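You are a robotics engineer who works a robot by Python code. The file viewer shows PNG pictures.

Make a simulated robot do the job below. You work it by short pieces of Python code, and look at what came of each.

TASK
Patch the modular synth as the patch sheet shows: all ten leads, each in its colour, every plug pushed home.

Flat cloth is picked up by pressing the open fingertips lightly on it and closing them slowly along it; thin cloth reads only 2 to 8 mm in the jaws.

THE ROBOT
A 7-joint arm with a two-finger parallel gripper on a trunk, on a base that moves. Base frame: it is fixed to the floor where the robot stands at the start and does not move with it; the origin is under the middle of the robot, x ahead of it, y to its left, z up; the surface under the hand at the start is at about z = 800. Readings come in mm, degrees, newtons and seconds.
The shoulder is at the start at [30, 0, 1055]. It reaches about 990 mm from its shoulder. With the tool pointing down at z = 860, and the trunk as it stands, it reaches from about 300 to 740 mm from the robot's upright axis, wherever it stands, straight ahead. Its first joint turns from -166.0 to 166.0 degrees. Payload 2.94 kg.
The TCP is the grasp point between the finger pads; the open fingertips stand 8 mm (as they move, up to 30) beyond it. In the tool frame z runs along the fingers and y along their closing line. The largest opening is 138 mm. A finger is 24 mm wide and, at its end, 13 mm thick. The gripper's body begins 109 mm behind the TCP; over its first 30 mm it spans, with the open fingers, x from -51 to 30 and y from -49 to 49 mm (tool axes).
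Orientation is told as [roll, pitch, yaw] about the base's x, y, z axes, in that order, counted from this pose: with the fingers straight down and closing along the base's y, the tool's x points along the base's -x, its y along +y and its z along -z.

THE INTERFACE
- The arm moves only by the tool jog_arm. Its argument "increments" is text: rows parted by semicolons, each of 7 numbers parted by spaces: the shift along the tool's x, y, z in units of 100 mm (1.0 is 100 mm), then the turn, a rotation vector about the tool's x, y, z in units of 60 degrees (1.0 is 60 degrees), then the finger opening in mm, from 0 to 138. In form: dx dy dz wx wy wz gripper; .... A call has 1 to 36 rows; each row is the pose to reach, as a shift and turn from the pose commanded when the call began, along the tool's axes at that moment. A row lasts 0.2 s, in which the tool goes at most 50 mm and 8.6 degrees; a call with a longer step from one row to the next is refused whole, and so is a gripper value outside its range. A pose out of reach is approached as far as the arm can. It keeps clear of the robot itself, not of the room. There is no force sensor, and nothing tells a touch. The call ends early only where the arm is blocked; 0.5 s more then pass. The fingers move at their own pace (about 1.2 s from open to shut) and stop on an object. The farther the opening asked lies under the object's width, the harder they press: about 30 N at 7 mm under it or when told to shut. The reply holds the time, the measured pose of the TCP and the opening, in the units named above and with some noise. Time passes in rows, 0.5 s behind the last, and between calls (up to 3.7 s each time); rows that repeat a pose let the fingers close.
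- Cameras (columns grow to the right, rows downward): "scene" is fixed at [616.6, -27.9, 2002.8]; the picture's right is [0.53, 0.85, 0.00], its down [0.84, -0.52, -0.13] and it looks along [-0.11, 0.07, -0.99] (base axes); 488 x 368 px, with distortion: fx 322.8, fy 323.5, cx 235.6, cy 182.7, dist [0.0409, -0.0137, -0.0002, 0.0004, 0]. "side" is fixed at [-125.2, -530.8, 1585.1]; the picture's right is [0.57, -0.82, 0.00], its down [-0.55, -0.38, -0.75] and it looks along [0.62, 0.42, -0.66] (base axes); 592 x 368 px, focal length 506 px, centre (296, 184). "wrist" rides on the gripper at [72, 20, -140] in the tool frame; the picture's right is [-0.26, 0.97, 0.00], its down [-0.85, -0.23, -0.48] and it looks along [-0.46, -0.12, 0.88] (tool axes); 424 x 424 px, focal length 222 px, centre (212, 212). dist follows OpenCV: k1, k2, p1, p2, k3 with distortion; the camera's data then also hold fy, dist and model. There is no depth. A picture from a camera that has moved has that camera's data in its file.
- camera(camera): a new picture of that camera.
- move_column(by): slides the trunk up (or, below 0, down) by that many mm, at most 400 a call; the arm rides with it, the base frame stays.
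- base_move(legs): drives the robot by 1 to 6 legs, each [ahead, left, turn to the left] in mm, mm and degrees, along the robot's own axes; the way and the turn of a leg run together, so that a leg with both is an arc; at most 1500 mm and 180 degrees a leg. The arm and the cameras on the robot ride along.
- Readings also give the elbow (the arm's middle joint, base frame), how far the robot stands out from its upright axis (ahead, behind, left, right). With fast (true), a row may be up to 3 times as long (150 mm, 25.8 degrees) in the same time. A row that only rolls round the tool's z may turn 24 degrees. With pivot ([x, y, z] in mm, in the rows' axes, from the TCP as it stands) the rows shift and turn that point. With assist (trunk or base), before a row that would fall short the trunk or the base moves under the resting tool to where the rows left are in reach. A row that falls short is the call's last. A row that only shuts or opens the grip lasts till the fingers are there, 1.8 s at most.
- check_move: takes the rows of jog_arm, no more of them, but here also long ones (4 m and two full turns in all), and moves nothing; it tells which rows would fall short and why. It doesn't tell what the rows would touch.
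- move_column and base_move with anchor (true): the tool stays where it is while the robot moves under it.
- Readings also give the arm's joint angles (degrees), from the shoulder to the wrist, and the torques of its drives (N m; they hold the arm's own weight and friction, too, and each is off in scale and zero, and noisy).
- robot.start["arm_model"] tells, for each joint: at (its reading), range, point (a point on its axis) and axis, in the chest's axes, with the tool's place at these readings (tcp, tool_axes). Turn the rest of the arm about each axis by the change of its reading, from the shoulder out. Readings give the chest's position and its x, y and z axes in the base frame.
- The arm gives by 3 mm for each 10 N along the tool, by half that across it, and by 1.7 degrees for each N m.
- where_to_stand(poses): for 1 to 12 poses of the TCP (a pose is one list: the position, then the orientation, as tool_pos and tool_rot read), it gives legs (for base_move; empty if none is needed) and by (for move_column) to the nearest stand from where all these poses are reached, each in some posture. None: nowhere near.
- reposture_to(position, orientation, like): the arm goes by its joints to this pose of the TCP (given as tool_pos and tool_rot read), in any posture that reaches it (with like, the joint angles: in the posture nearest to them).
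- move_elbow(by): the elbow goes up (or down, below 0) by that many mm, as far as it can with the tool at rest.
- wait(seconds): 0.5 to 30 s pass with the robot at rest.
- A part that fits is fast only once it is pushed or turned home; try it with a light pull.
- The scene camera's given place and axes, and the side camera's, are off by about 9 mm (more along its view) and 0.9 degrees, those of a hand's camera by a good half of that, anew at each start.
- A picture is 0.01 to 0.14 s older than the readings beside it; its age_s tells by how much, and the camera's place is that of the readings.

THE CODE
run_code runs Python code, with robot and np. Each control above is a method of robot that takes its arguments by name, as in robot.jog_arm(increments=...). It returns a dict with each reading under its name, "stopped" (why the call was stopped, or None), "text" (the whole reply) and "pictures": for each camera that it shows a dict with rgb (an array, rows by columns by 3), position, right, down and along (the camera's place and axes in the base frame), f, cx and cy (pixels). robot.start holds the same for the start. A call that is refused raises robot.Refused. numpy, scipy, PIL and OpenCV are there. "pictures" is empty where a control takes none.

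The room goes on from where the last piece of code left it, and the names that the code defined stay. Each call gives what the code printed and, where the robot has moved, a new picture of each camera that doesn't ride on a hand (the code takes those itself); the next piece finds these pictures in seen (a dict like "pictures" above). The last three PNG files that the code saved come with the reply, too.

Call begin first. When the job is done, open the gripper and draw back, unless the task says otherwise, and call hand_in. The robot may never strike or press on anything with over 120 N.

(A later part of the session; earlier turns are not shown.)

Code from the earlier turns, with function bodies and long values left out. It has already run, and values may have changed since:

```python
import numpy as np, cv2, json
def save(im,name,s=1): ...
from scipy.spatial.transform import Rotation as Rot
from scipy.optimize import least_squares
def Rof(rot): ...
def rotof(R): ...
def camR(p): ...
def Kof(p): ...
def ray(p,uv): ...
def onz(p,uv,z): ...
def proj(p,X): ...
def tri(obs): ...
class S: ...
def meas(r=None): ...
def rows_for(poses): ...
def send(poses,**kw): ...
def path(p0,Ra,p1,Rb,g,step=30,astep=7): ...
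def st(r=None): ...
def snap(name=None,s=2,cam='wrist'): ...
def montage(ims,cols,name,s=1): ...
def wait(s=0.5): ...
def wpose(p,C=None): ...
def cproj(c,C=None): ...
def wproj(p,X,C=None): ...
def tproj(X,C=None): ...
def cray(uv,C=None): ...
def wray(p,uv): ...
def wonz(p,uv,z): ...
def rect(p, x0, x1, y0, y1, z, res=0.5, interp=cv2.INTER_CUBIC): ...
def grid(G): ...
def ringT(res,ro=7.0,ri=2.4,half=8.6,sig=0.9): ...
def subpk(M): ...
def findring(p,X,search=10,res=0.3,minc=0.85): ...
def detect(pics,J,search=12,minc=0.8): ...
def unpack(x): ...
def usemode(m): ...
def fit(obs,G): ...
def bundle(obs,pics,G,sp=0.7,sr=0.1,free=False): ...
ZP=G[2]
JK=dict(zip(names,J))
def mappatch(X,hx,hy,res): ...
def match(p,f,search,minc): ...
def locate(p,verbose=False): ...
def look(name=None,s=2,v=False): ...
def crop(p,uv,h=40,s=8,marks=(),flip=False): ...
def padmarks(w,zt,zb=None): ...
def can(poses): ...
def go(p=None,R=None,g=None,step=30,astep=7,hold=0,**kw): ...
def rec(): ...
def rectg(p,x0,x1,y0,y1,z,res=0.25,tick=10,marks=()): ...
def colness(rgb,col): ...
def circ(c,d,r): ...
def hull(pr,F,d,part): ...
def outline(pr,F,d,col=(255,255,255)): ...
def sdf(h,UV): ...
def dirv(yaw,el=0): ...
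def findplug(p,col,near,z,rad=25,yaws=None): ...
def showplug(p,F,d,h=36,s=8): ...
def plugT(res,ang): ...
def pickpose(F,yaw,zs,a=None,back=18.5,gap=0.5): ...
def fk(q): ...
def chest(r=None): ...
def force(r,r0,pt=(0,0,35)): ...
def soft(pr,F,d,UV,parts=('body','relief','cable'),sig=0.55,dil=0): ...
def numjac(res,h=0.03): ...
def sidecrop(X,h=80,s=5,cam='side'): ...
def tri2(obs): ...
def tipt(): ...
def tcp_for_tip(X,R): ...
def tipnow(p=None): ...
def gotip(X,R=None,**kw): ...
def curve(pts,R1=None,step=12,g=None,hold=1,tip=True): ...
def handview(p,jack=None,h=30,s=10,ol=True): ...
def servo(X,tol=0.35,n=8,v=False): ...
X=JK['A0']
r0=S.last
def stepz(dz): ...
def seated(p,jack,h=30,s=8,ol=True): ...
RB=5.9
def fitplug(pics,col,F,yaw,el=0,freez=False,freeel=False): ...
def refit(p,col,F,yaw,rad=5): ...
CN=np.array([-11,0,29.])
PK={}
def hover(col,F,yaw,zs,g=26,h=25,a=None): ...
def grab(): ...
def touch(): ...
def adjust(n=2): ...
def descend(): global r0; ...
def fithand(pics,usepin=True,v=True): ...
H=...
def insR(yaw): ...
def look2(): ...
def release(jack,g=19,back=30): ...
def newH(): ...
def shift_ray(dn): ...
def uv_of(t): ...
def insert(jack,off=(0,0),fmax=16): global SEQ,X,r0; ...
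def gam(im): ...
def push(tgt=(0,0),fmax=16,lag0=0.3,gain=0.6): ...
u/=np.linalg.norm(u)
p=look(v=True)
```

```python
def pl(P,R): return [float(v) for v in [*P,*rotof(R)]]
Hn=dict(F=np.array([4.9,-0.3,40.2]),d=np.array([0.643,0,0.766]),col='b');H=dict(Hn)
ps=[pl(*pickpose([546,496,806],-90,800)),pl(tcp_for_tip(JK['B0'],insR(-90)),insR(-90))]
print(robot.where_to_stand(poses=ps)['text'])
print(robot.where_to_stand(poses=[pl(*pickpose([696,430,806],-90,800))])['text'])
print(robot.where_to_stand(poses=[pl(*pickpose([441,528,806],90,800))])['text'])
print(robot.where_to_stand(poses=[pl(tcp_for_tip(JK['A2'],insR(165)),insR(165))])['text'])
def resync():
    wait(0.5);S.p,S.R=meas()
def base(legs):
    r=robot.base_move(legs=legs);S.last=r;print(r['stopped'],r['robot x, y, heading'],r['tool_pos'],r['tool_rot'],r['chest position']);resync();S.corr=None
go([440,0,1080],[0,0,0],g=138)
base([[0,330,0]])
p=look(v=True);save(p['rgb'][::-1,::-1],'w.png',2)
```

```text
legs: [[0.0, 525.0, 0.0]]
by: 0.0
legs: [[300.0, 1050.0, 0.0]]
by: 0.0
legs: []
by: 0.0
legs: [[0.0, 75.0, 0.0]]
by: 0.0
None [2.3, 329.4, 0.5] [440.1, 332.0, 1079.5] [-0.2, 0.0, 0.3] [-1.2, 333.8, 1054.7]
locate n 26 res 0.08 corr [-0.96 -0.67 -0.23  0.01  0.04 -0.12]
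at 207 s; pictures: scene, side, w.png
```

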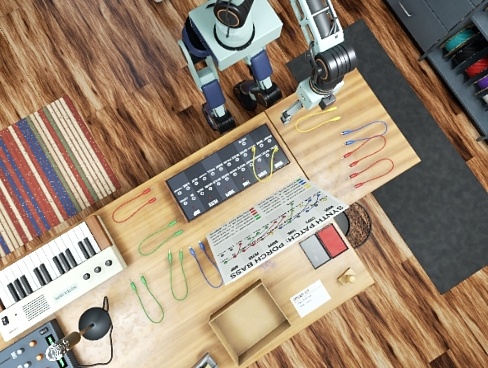

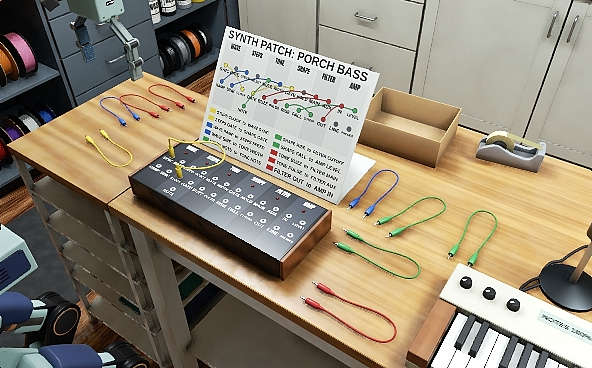

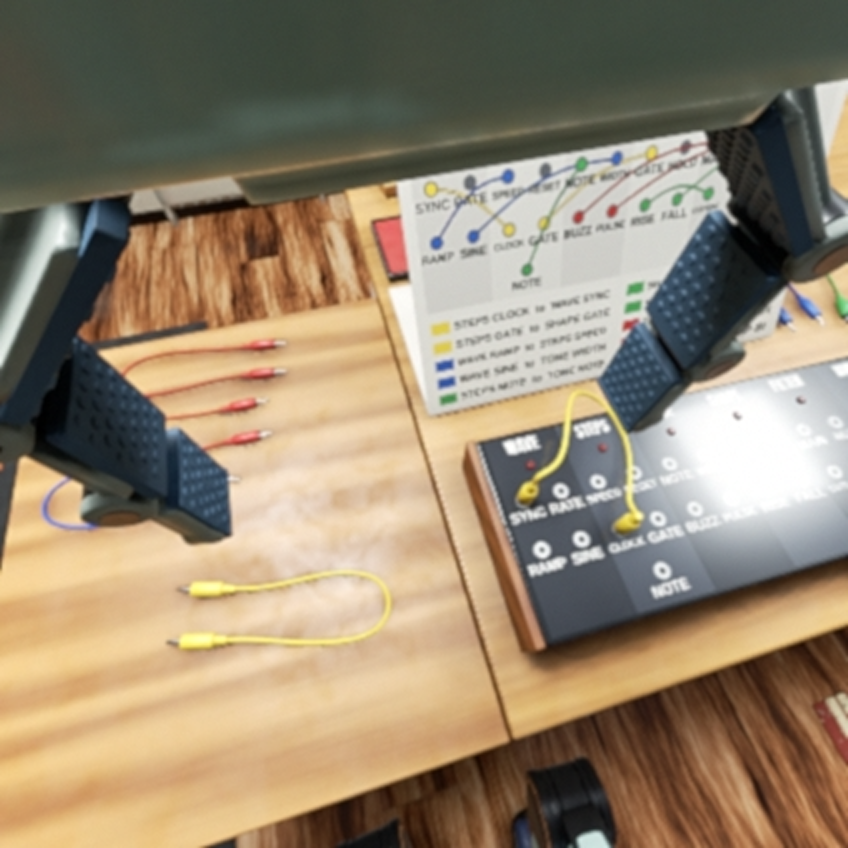

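```python
base([[0,250,-0.4]])
go([600,520,930],[0,10,0],g=138,hold=2);a=look()
go([600,540,930],[0,20,60],g=138,hold=2);b=look()
montage([rectg(q,420,790,420,700,804,0.45,20) for q in(a,b)],2,'m.png')
for q in(a,b):
    r_=findplug(q,'b',(546,509),805.9,15);print(r_,fitplug([q],'b',r_[1],r_[2]))
print(fitplug([a,b],'b',r_[1],r_[2],0,True))
F,yaw=fitplug([a,b],'b',r_[1],r_[2])[:2];P,R=pickpose(F,yaw,800);print(can([(P+[0,0,60],R,26),(P,R,26)]))
```

```text
None [-1.7, 585.8, -0.0] [438.3, 579.7, 1079.6] [-0.2, 0.0, 0.0] [-1.2, 583.4, 1055.1]
(np.float32(0.82631576), array([541.98, 503.04, 805.9 ]), np.int64(-108)) (array([542.57, 503.68, 805.9 ]), np.float64(-107.45732480354243), np.float64(0.0), np.float64(0.12047508141155933), array([-0.37]))
(np.float32(0.6887808), array([541.98, 504.64, 805.9 ]), np.int64(-108)) (array([542.57, 505.41, 805.9 ]), np.float64(-107.52214693473829), np.float64(0.0), np.float64(0.16699058786585738), array([-0.6]))
(array([542.87, 504.75, 809.09]), np.float64(-107.31702801358846), np.float64(0.0), np.float64(0.15514216529428246), array([-0.42, -0.71]))
(True, 'every row is in reach')
at 215 s; pictures: scene, side, m.png
```

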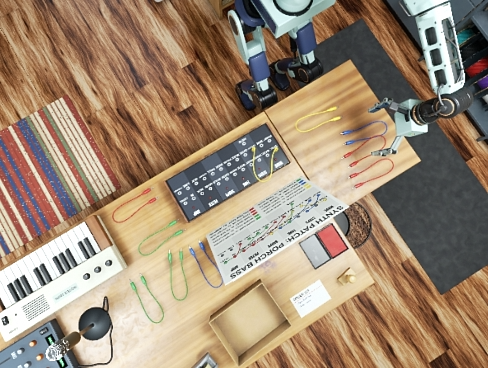

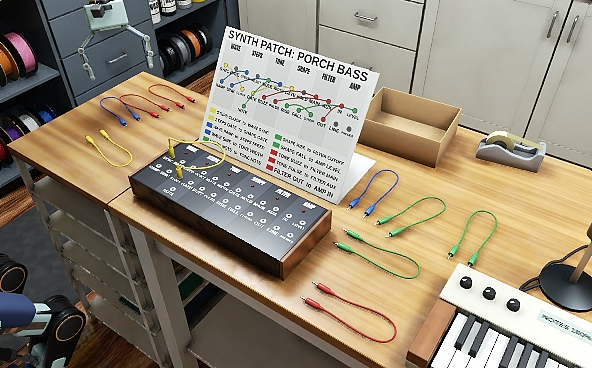

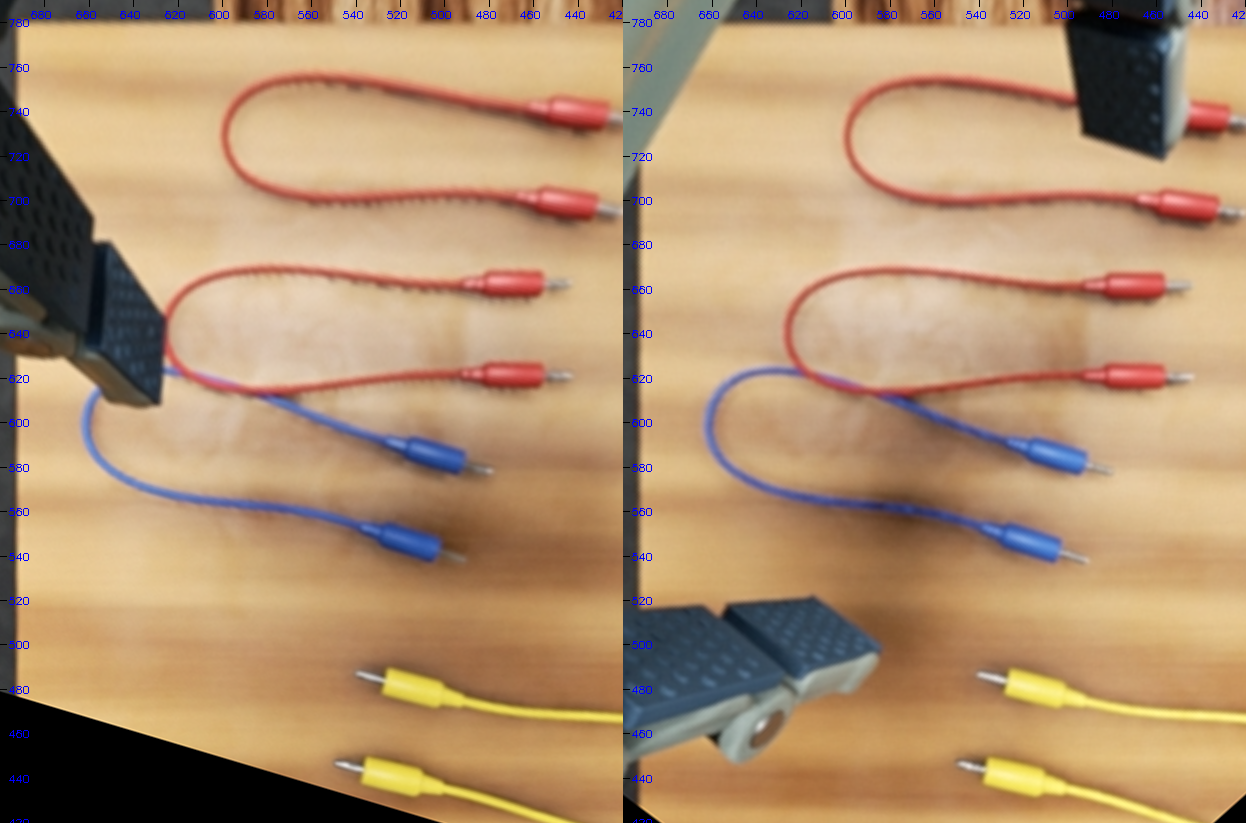

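```python
HAX=4.8
def favg(n=2):
    Fs=[force(S.last,r0,CN)]
    for i in range(n-1): wait();Fs.append(force(S.last,r0,CN))
    return np.mean(Fs,0)
def touch():
    for i in range(14):
        go(S.p+[0,0,-0.7]);Fc=force(S.last,r0,CN)
        if Fc[2]>1.5:
            Fc=favg(3)
            if Fc[2]>1.8: break
    else: print('NO CONTACT')
    if Fc[2]>3: go(S.p+[0,0,(Fc[2]-2)/3.5])
    p=look();zc=(p['tp']+p['tR']@CN)[2]
    F,yaw,sc_,e=refit(p,PK['col'],np.array([*PK['F'][:2],zc+HAX]),PK['yaw'],4)
    Ft=p['tR'].T@(F-p['tp']);dt=p['tR'].T@dirv(yaw);back=(Ft-CN)@dt
    print('touch %d: corner-zs %.2f'%(i,zc-PK['zs']),'Ft',Ft,'dt',dt,'back %.1f'%back,'score %.2f rms %.2f'%(sc_,e),'F',Fc,'loc',p['loc'] and p['loc'][0])
    PK.update(pre=p,Ft=Ft,dt=dt,back=back,F=F,yaw=yaw,sc=sc_);return p
def grab():
    go(g=14,hold=1);go(g=0,hold=3);p=look();d=PK['dt']*[1,0,1]
    H.clear();H.update(F=PK['Ft']*[1,0,1]+[0,-0.3,0],d=d/np.linalg.norm(d),col=PK['col']);print('width',S.last['width'],'F',force(S.last,r0,CN))
    go(S.p+[0,0,20],step=8);q=look();PK.update(post=p,up=q)
    fithand([p]);fithand([q]);H['F'],H['d']=fithand([p,q])
    montage([crop(PK['pre'],(208,188),36,7,outline(tproj,PK['Ft'],PK['dt'],(255,0,255)))]+[crop(x,(208,188),36,7,outline(tproj,H['F'],H['d'],(255,0,255))) for x in(p,q)],3,'c.png')
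go(P+[0,0,70],R,g=26);hover('b',F,yaw,800);descend();grab();st()
```

```text
hover [541.17 504.98 805.9 ] yaw -107.8 score 0.72 rms 0.21 None vis-cmd [-0.43 -0.29  0.33]
touch 4: corner-zs -1.27 Ft [ 4.99  0.41 40.58] dt [ 0.64 -0.    0.77] back 19.1 score 0.64 rms 0.27 F [0.27 0.23 3.16] loc None
width 11.6 F [0.61 0.01 0.12]
hand fit: axial -1.27 yaw 3.40 y -2.42 dil 0.63 tip y -0.77
hand fit: axial 0.47 yaw 2.75 y -0.04 dil -0.16 tip y 1.33
hand fit: axial 0.42 yaw 13.59 y -2.97 dil 0.23 tip y 4.85
t 226.0 pos [553.9 537.8 847.6] rot [ 0.  50.  72.1] w 11.6 | err [0.73 1.07 0.47] [ 0.   -0.    0.06] | q [-33.1, 61.5, -32.7, 73.6, -15.2, 76.0, -55.6]
at 226 s; pictures: scene, side, c.png
```

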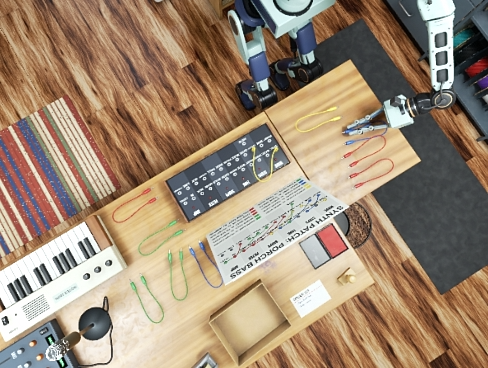

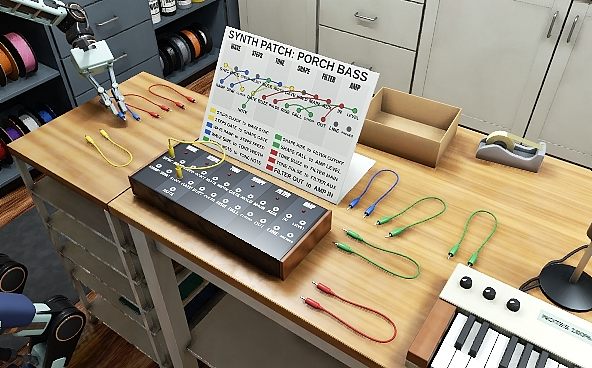

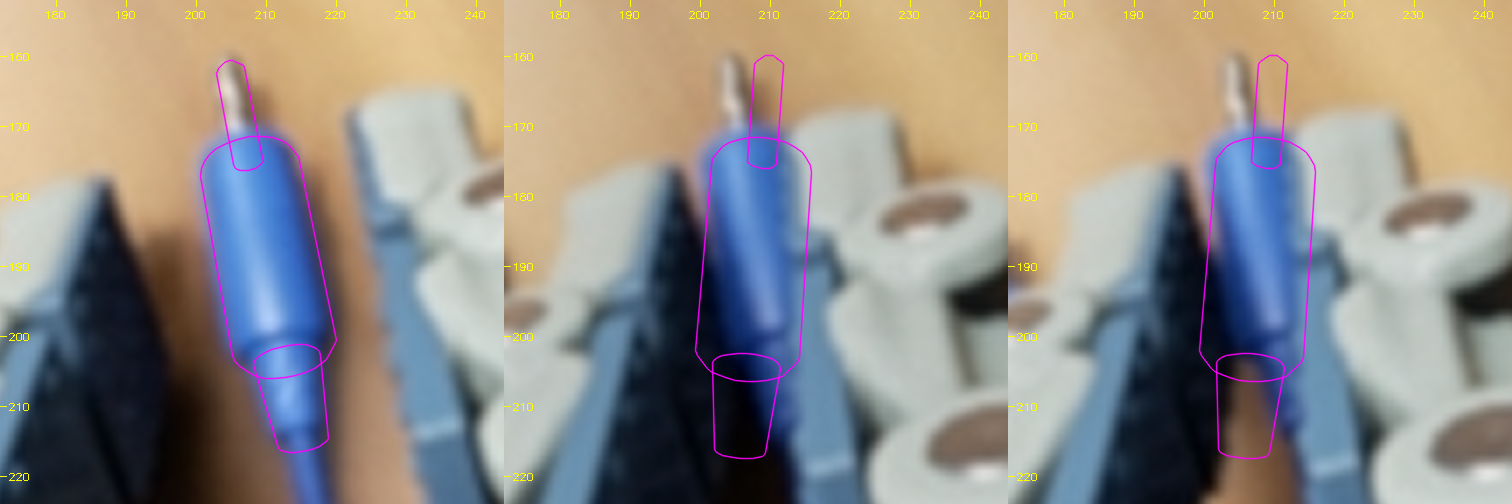

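```python
def fithand(pics,v=True):
    F0,d0=H.setdefault('F0',H['F'].copy()),H.setdefault('d0',H['d'].copy());back=(F0-CN)@d0;Gp=F0-(back+1)*d0
    V,U=np.mgrid[140:230,190:212];UV=np.c_[U.ravel(),V.ravel()].astype(float)
    vt,vf=tproj(F0+14*d0)[1],tproj(F0)[1]
    UP=UV[(UV[:,1]>vt-5)&(UV[:,1]<min(vf+1,176))&(UV[:,0]>198.5)&(UV[:,0]<210.5)]
    cp=[p['rgb'][UP[:,1].astype(int),UP[:,0].astype(int)].astype(float) for p in pics]
    def un(x):
        d=d0+[0,np.tan(np.radians(x[1])),0];d/=np.linalg.norm(d);return Gp+(back+1+x[0])*d,d
    def res(x):
        F,d=un(x);mb=soft(tproj,F,d,UP,('body',));mp=soft(tproj,F,d,UP,('pin',),sig=0.6)*(1-mb)
        core=soft(tproj,F,d,UP,('pin',),sig=0.5,dil=-1.2)*(1-mb)
        B=np.c_[mb,mb*(UP[:,0]-206),mp,core,np.ones(len(UP)),(UP-UP.mean(0))*(1-mb)[:,None]]
        return np.r_[np.concatenate([(c-B@np.linalg.lstsq(B,c,rcond=None)[0]).ravel()/10 for c in cp]),x[0]*0.5,x[1]*0.2]
    best=min(([a_,y_] for a_ in(-1,0,1) for y_ in(-5,-3,-1.5,0,1.5,3,5)),key=lambda x:(res(np.array(x))**2).sum())
    s=least_squares(res,np.array(best,float),loss='soft_l1',jac=numjac(res),max_nfev=25)
    if v: print('hand fit: axial %.2f yaw %.2f'%tuple(s.x),'tip y %.2f'%((un(s.x)[0]+14*un(s.x)[1])[1]),'rms %.2f'%np.sqrt((s.fun**2).mean()))
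    return un(s.x)
fithand([PK['post']]);fithand([PK['up']]);H['F'],H['d']=fithand([PK['post'],PK['up']])
montage([crop(x,(206,172),20,12,outline(tproj,H['F'],H['d'],(255,0,255))) for x in(PK['post'],PK['up'])],2,'c.png')
curve([[500,470,870],[470,440,960]],Rof([0,20,60]),step=14)
s1=snap(cam='side')
curve([[440,400,1080],[430,380,1140]],Rof([0,-20,20]),step=16);wait(1.5)
s2=snap(cam='side');montage([crop(s,(150,90),90,4) for s in(s1,s2)],2,'s.png');st()
```

```text
hand fit: axial 1.45 yaw -0.81 tip y -0.80 rms 1.19
hand fit: axial 1.31 yaw 2.52 tip y 1.26 rms 0.94
hand fit: axial 1.40 yaw 2.72 tip y 1.39 rms 1.17
t 233.6 pos [ 426.1  378.8 1195.5] rot [ -0.1 -19.8  20.2] w 11.6 | err [-0.67  1.45  1.22] [-0.16  0.16  0.17] | q [-5.4, 1.2, -43.6, 88.7, 17.7, 80.0, -59.8]
at 234 s; pictures: scene, side, c.png, s.png
```

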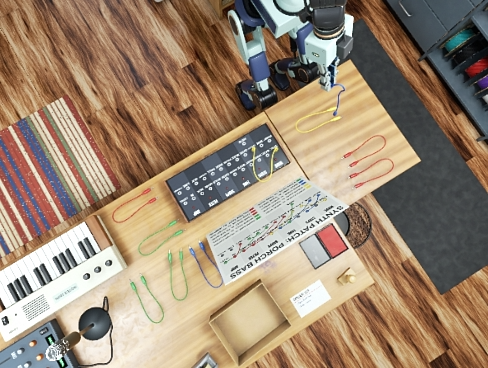

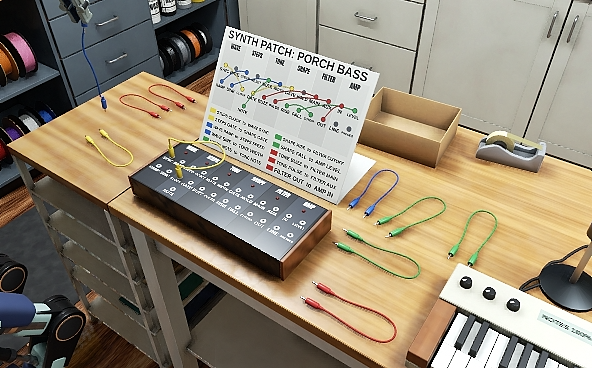

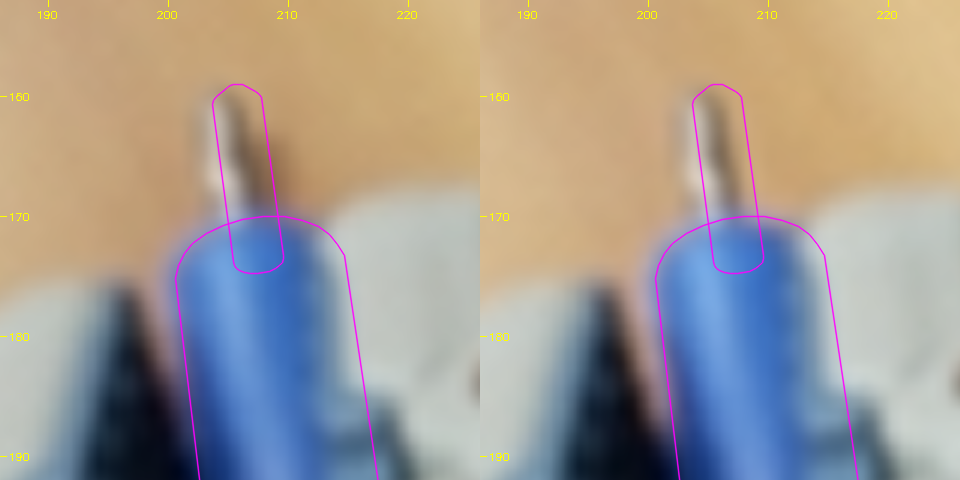

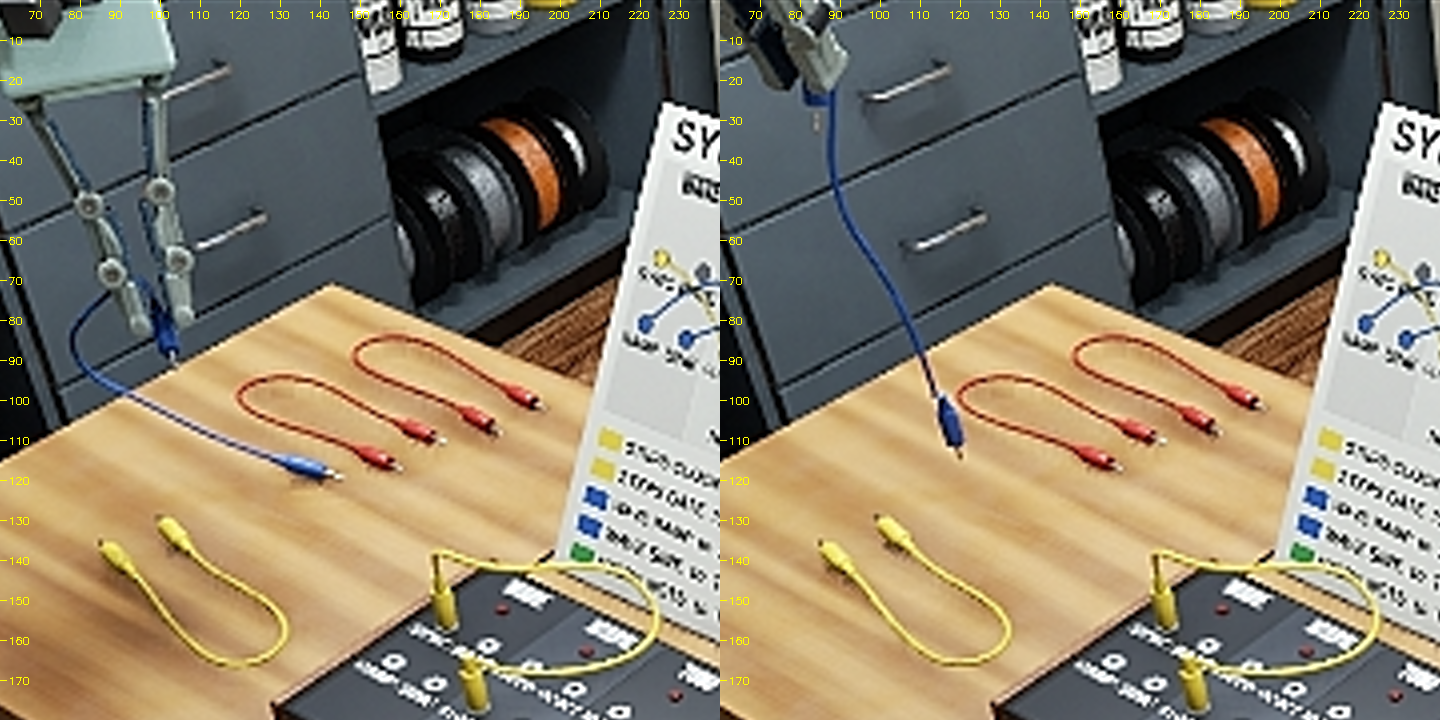

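```python
def sethand(axial=0,yaw=0):
    F0,d0=H.setdefault('F0',H['F'].copy()),H.setdefault('d0',H['d'].copy());back=(F0-CN)@d0;Gp=F0-(back+1)*d0
    d=d0+[0,np.tan(np.radians(yaw)),0];d/=np.linalg.norm(d);H['F']=Gp+(back+1+axial)*d;H['d']=d;H['ax']=axial;H['yaw']=yaw
sethand(0.9,0.3)
def chk(jack,yaws):
    for yw in yaws: print(jack,yw,can([(tcp_for_tip(JK[jack]+[0,0,z],insR(yw)),insR(yw),0) for z in(100,20,-22)])[1][:150])
chk('B0',(30,60,90))
R=insR(70)
curve([[375,460,1110]],R,step=16);wait(2);b=snap();s1=snap(cam='side');s2=snap(cam='scene')
montage([b['rgb'],crop(s1,(110,110),106,2),crop(s2,(310,100),53,4)],3,'s.png',1.4);st()
```

```text
B0 30 every row is in reach
B0 60 every row is in reach
B0 90 every row is in reach
t 242.2 pos [ 366.3  442.4 1160.1] rot [ -0.6 -40.   70.2] w 11.6 | err [-0.73  3.2   0.91] [-0.05 -0.15 -0.19] | q [4.4, 6.5, -47.3, 98.1, 38.5, 99.6, -123.5]
at 243 s; pictures: scene, side, s.png
```

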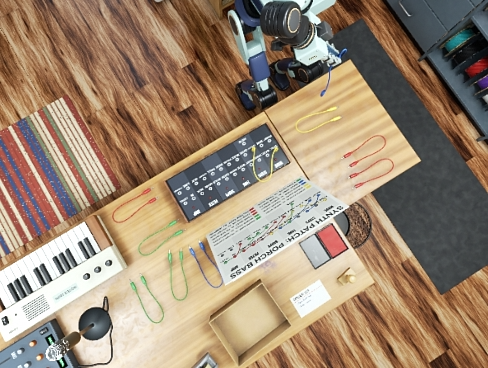

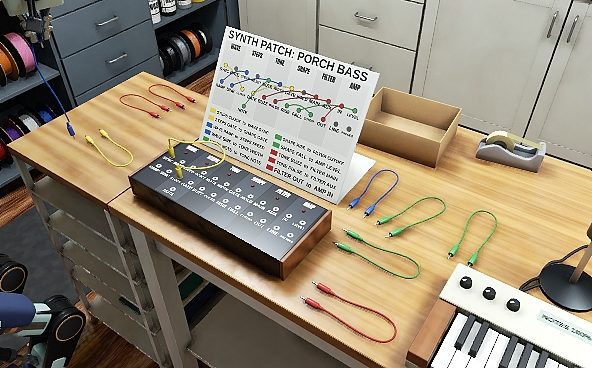

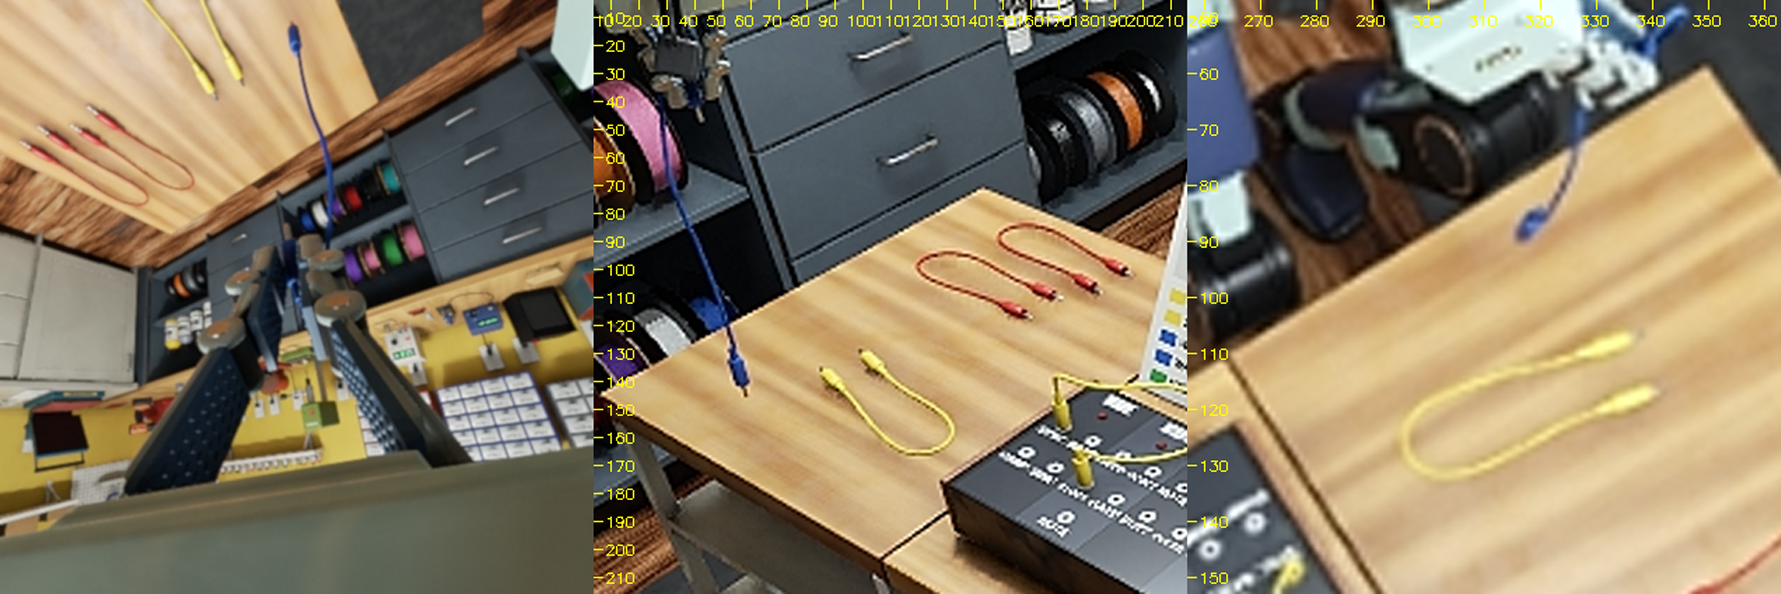

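```python
hang=tri2([(b,(210,29)),(s1,(56,137))]);print(hang,hang-tipnow())
wait(3)
curve([[385,480,1062],[390,440,1020],[400,360,975],[418,280,935],JK['B0']+[0,0,22]],R,step=11);p=look(v=True);st()
save(p['rgb'],'w.png',2)
def pinlat(p,jack):
    # sideways offset of the pin against the model, from where it cuts the far side of the white ring
    X=JK[jack];u=p['tR'][:,2]*[1,1,0];o,Rc=wpose(p);u=(X-o)*[1,1,0];u/=np.linalg.norm(u);v=np.cross([0,0,1],u)
    ss=np.arange(-3.6,3.61,0.1);g=p['rgb'].astype(np.float32).mean(2);prof=0
    for rr in(4.2,4.7,5.2):
        Pts=X+np.outer(np.sqrt(rr**2-ss**2),u)+np.outer(ss,v);uv=wproj(p,Pts).astype(np.float32)
        prof=prof+cv2.remap(g,uv[:,0][None],uv[:,1][None],cv2.INTER_CUBIC)[0]
    prof=prof/3;base_=np.interp(ss,[ss[0],ss[-1]],[prof[:4].mean(),prof[-4:].mean()]);dip=np.clip(base_-prof,0,None);w=np.clip(dip-0.4*dip.max(),0,None)
    s0=(w*ss).sum()/max(w.sum(),1e-6);q=wproj(p,X+np.sqrt(4.7**2-s0**2)*u+s0*v)
    a,b=tproj(tipt()),tproj(H['F']);um=a[0]+(b[0]-a[0])*(q[1]-a[1])/(b[1]-a[1])
    return (q[0]-um)/(tproj(tipt()+[0,1,0])[0]-a[0]),dip.max()
def insert(jack,off=(0,0),fix=True):
    global r0,X,SEQ
    X=JK[jack];o=np.array([*off,0.]);gotip(X+o+[0,0,6],step=8,hold=1)
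    def sv(h,n):
        es=[]
        for i in range(n):
            p=look2()
            e=X+o+[0,0,h]-tipnow(p);es.append(tipnow(p)-tipnow())
            if np.hypot(*e[:2])<0.45 and abs(e[2])<0.7: break
            if i<n-1: gotip(X+o+[0,0,h]-np.mean(es[-3:],0))
        return p,np.mean(es[-3:],0)
    p,e0=sv(3,2);p,e0=sv(1.6,4)
    if p['loc'] is None: raise RuntimeError('no locate')
    dy,dip=pinlat(p,jack);print('pin lateral %.2f dip %.0f'%(dy,dip),uv_of(tipnow(p)-X),'n',p['loc'][0]);PK['hov']=p
    if fix and dip>25 and 0.3<abs(dy)<2.2:
        sethand(H['ax'],H['yaw']+np.degrees(dy/30));p,e0=sv(1.8,4);print('after fix',pinlat(p,jack),uv_of(tipnow(p)-X))
    r0=S.last;SEQ=[p];lag0=e0[2];log=[];searched=False;u=S.R[:,2]*[1,1,0];u/=np.linalg.norm(u);v=np.cross([0,0,1],u)
    def rd():
        p=look2();SEQ.append(p);Fc=force(S.last,r0,tipt());t=uv_of(tipnow(p)-X);lag=tipnow(p)[2]-tipnow()[2]-lag0;log.append(np.r_[t,Fc[2],lag]);return t,Fc,lag
    for i in range(12):
        go(S.p+[0,0,-1]);t,Fc,lag=rd()
        if t[2]<-2.6: break
        if lag>1.7 or (Fc[2]>3.5 and lag>0.9):
            if searched or t[2]>1.5: print('MISS',t,Fc);break
            searched=True;c=S.p.copy();print('rim at',t,'F',Fc);found=False
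            for rad,n in((1.0,6),(1.8,10),(2.6,14)):
                for k in range(n):
                    an=2*np.pi*k/n+np.pi;go(c+rad*np.cos(an)*u+rad*np.sin(an)*v+[0,0,-0.5]);t2,Fc,lag=rd()
                    if t2[2]<t[2]-1.0: found=True;break
                if found: break
            print('search',found,rad,k,t2,Fc)
            if not found: go(c);break
    print('entry',np.array(log)[-6:].round(1).tolist())
    if t[2]>=-2.6: go(S.p+[0,0,4]);return False
    return push(t[:2]+[-0.2,0],lag0=lag0)
def finish(jack,**kw):
    if insert(jack,**kw):
        p=release(jack);save(p['rgb'],'w.png',2);return True
    montage([gam(handview(q,jack,20,10,k==0)) for k,q in enumerate([PK['hov']]+SEQ[:3]+SEQ[-4:])],4,'c.png');return False
save(handview(p,'B0'),'c.png')
```

```text
[361.56 518.14 856.58] [ -13.44   58.14 -253.42]
locate n 16 res 0.07 corr [-0.23 -0.28  0.18 -0.    0.01  0.03]
t 257.0 pos [421.  217.8 928.1] rot [ -0.6 -40.   70.2] w 11.6 | err [ 0.76 -0.04 -1.06] [-0.05 -0.15 -0.19] | q [40.2, 53.7, -34.0, 67.1, 52.1, 100.4, -146.7]
at 257 s; pictures: scene, side, w.png, c.png
```

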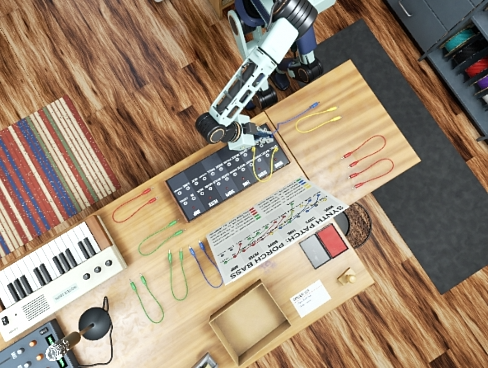

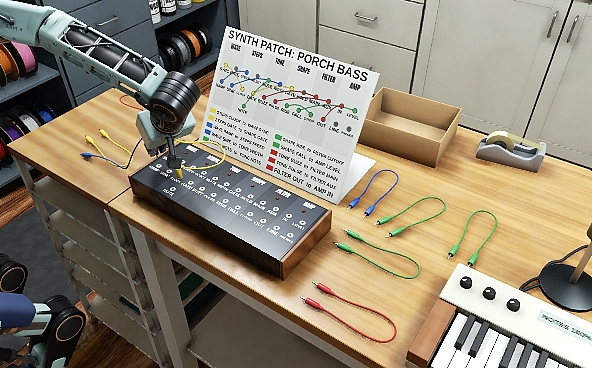

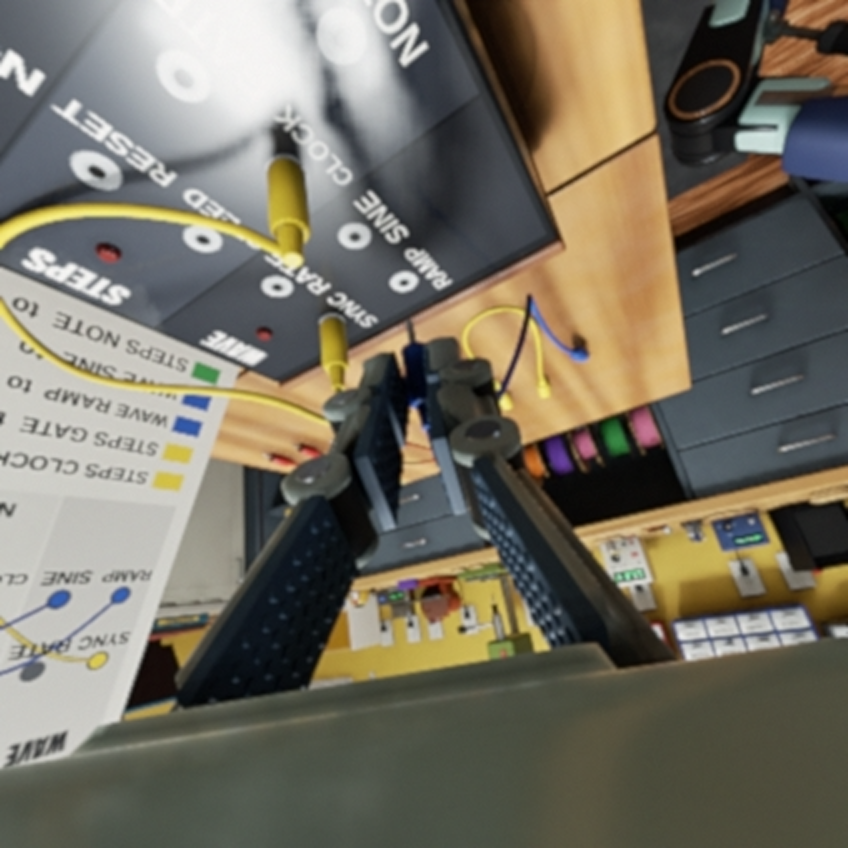

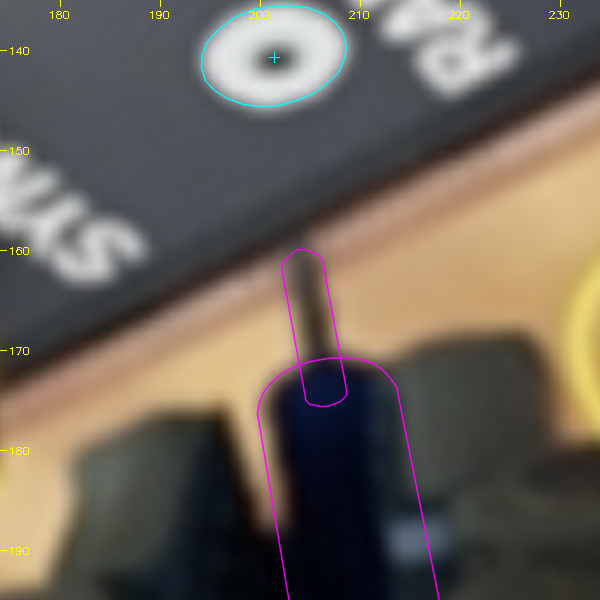

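```python
finish('B0')
```

```text
pin lateral 0.10 dip 142 [0.54 0.8  2.02] n 16
entry [[0.4, -0.2, -0.3, 0.2, -1.2], [0.6, 0.8, -0.9, 0.9, -0.8], [0.9, 0.1, -1.6, 2.4, -0.5], [0.9, 0.1, -1.8, 1.6, 0.3], [0.9, 0.0, -2.7, 2.9, 0.4]]
u 0.9 0.9 0.9 0.9 0.9 0.9 0.9 0.9 0.9 0.9 0.9 0.9 0.9 0.9 0.9 1.0
v 0.1 0.0 0.0 0.0 0.1 0.0 0.1 0.1 0.1 0.1 0.1 0.1 0.0 0.0 0.1 -0.0
depth -3.2 -5.2 -5.5 -6.8 -6.8 -7.4 -7.9 -8.2 -8.9 -9.3 -11.1 -12.0 -12.7 -13.4 -13.5 -13.6
Fu 0 1 0 0 0 0 -1 -2 -1 -2 -1 -1 -1 0 -2 -0
Fz 3 3 4 4 5 5 8 9 10 11 10 9 9 9 15 17
last [  0.96  -0.   -13.6   -0.23  -2.36  16.66   5.51] w 11.6 OK
after release F [-0.25 -0.1   0.53]
at 278 s; pictures: scene, side, c.png, w.png
```

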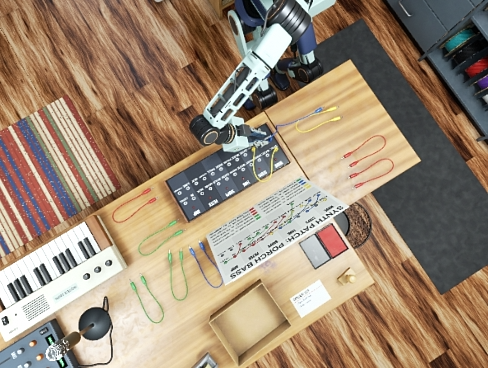

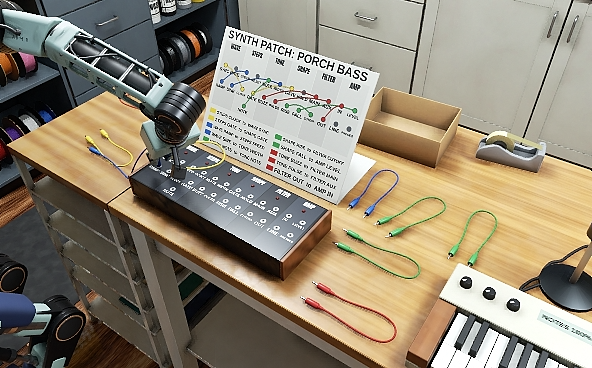

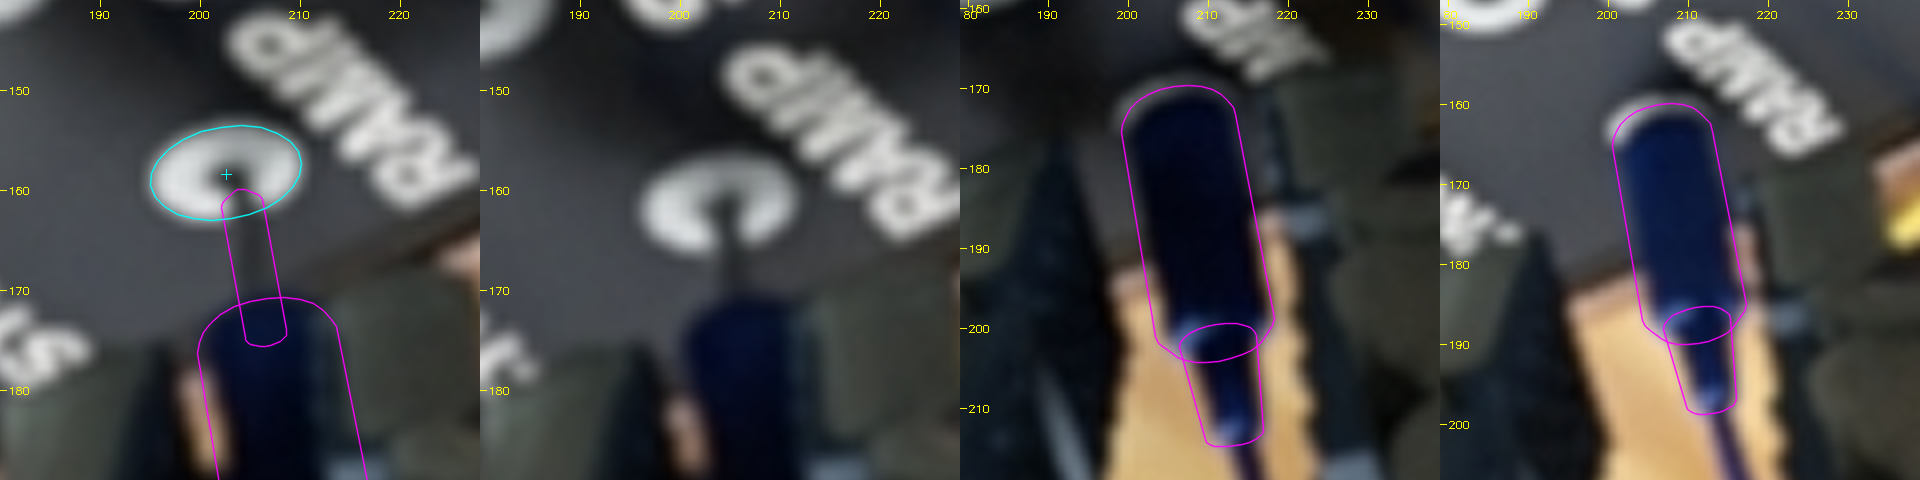

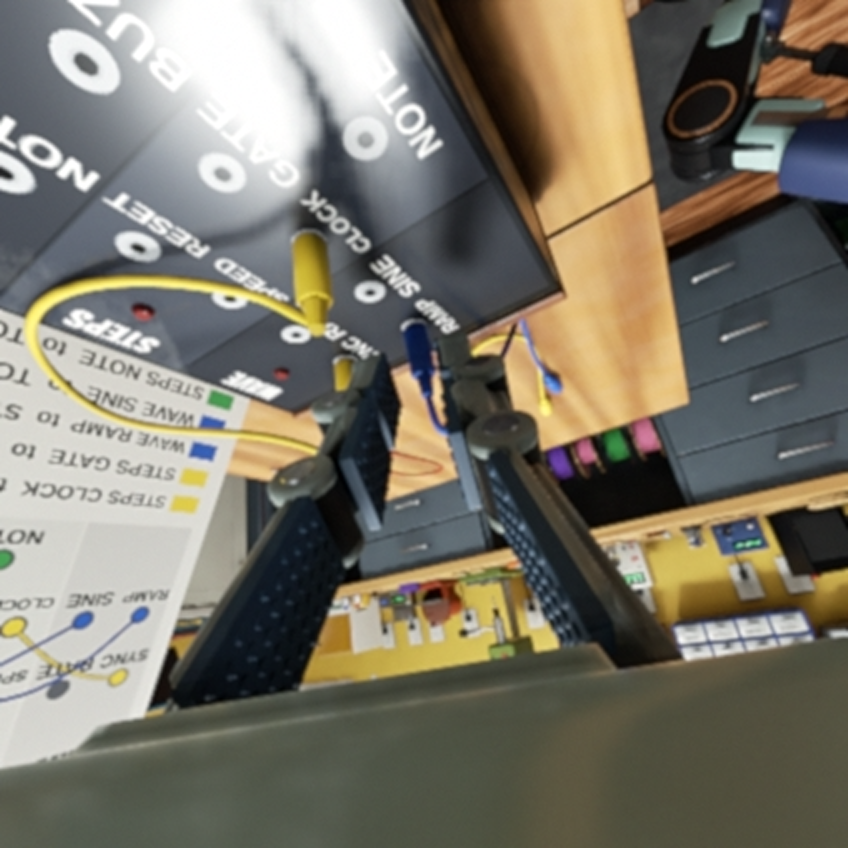

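```python
HAX=5.4
def away(h=70):
    go(S.p-S.R[:,2]*25+[0,0,h],step=15)
away()
go([420,400,980],[0,5,0],g=100);go([420,440,920],[0,10,0],hold=2);p=look(v=True)
save(rectg(p,300,560,200,600,804,0.35,20),'m.png')
r_=findplug(p,'b',(385,500),805.9,50);F,yaw=fitplug([p],'b',r_[1],r_[2])[:2];print(r_,F,yaw)
P,R=pickpose(F,yaw,800);print(rotof(R),can([(P+[0,0,60],R,26),(P,R,26)]))
for yw in(135,150,165,-150,-165): print(yw,robot.where_to_stand(poses=[pl(tcp_for_tip(JK['A2'],insR(yw)),insR(yw))])['text'].replace('\n',' '))
```

```text
locate: too few 0
(np.float32(0.53971976), array([417. , 489. , 805.9]), np.int64(90)) [416.91 488.31 805.9 ] 89.99027033837326
[  0.    50.   -90.01] (True, 'every row is in reach')
135 legs: [[0.0, -450.0, 0.0]] by: 0.0
150 legs: [[0.0, -450.0, 0.0]] by: 0.0
165 legs: [[0.0, -375.0, 0.0]] by: 0.0
-150 legs: [[0.0, -225.0, 0.0]] by: 0.0
-165 legs: [[0.0, -300.0, 0.0]] by: 0.0
at 283 s; pictures: scene, side, m.png
```

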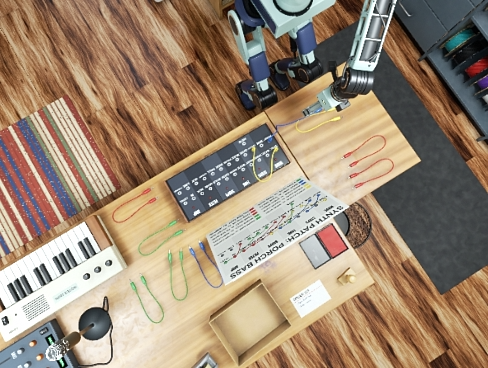

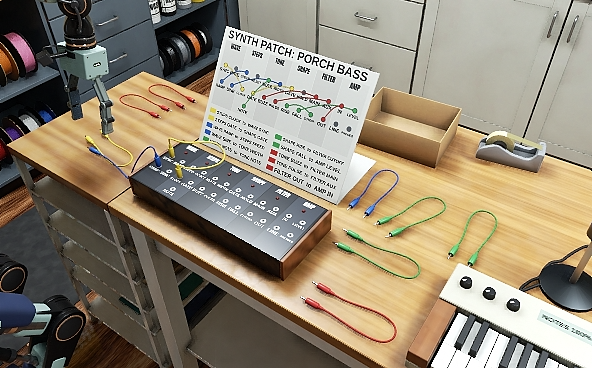

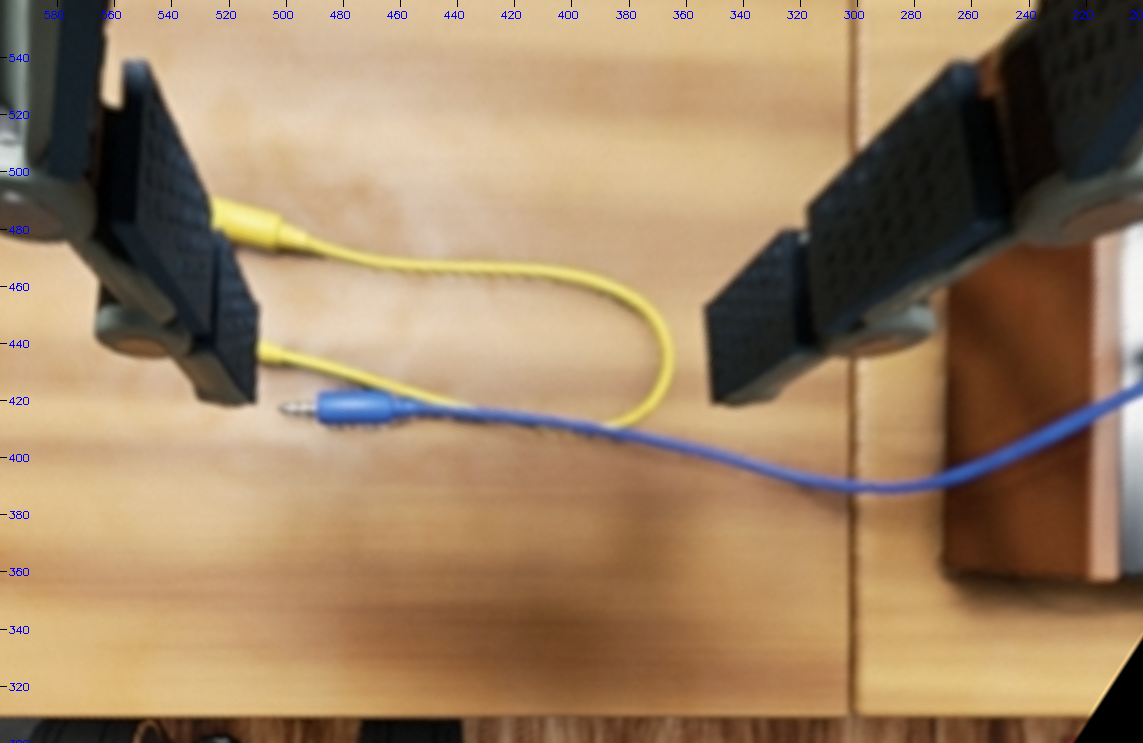

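```python
ZL=797.8
def topR(yaw,ref=None):
    ref=rotof(S.R)[2] if ref is None else ref
    y=(yaw-ref+90)%180-90+ref;return Rof([0,0,y])
def toppose(F,yaw,zs,gap,R): 
    c=np.asarray(F,float)-13*dirv(yaw);return np.array([c[0],c[1],zs+gap+29.7])
def toppick(col,F,yaw,zs,gap=1.5,ref=None,g=26):
    F=np.array([F[0],F[1],zs+RB]);R=topR(yaw,ref);go(toppose(F,yaw,zs,gap,R)+[0,0,70],R,g=g);go(toppose(F,yaw,zs,gap,R)+[0,0,14],hold=2,step=15)
    p=look();F,yaw,sc_,e=refit(p,col,F,yaw,7);print('top',F,yaw,sc_,e,p['tp']-S.p);assert sc_>0.4
    R=topR(yaw);off=p['tp']-S.p;r0=S.last;go(toppose(F,yaw,zs,gap,R)-off,R,step=5,hold=1);print('F',force(S.last,r0,(0,0,29)))
    go(g=14,hold=1);go(g=3,hold=3);q=look();print('width',S.last['width'])
    PK.update(tF=S.R.T@(F-S.p),td=S.R.T@dirv(yaw),tz=S.p[2]-zs,tq=q);return q
def topat(F,yaw,zs,h=0):
    cur=S.R@PK['td'];dy=(yaw-np.degrees(np.arctan2(cur[1],cur[0]))+180)%360-180
    R=Rot.from_euler('z',dy,degrees=True).as_matrix()@S.R;P=np.array([F[0],F[1],0.])-R@PK['tF'];P[2]=zs+PK['tz']+h;return P,R
def topdrop(g=26):
    go(g=g,hold=3);go(S.p+[0,0,40],step=12)
go([420,440,1050],[0,0,0]);base([[0,-380,0]])
F=np.array([417,488.3,0]);q=toppick('b',F,90,ZL,4.3,ref=-90,g=22);save(crop(q,(210,190),50,7),'c.png')
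assert 10<S.last['width']<13
go(S.p+[0,0,6]);P,R=topat([380,490],95,ZL,6);go(P,R,step=8);go(P-[0,0,5.5],hold=1);topdrop()
p=look();save(rectg(p,320,500,380,560,804,0.35,20),'m.png')
r_=findplug(p,'b',(380,478),ZL+RB,20);F,yaw=fitplug([p],'b',r_[1],r_[2])[:2];print(r_,F,yaw)
```

```text
None [-4.3, 201.8, 0.1] [419.5, 62.1, 1050.0] [0.0, 0.0, 0.1] [-0.5, 203.1, 1055.5]
top [415.98 487.16 803.7 ] 89.82238283097877 0.8297951 0.16128462410854955 [-0.3  0.1  0.2]
F [ 0.3   0.75 -0.15]
width 11.5
(np.float32(0.74501973), array([380.24, 490.93, 803.7 ]), np.int64(96)) [379.92 489.97 803.7 ] 96.76118496418276
at 303 s; pictures: scene, side, c.png, m.png
```

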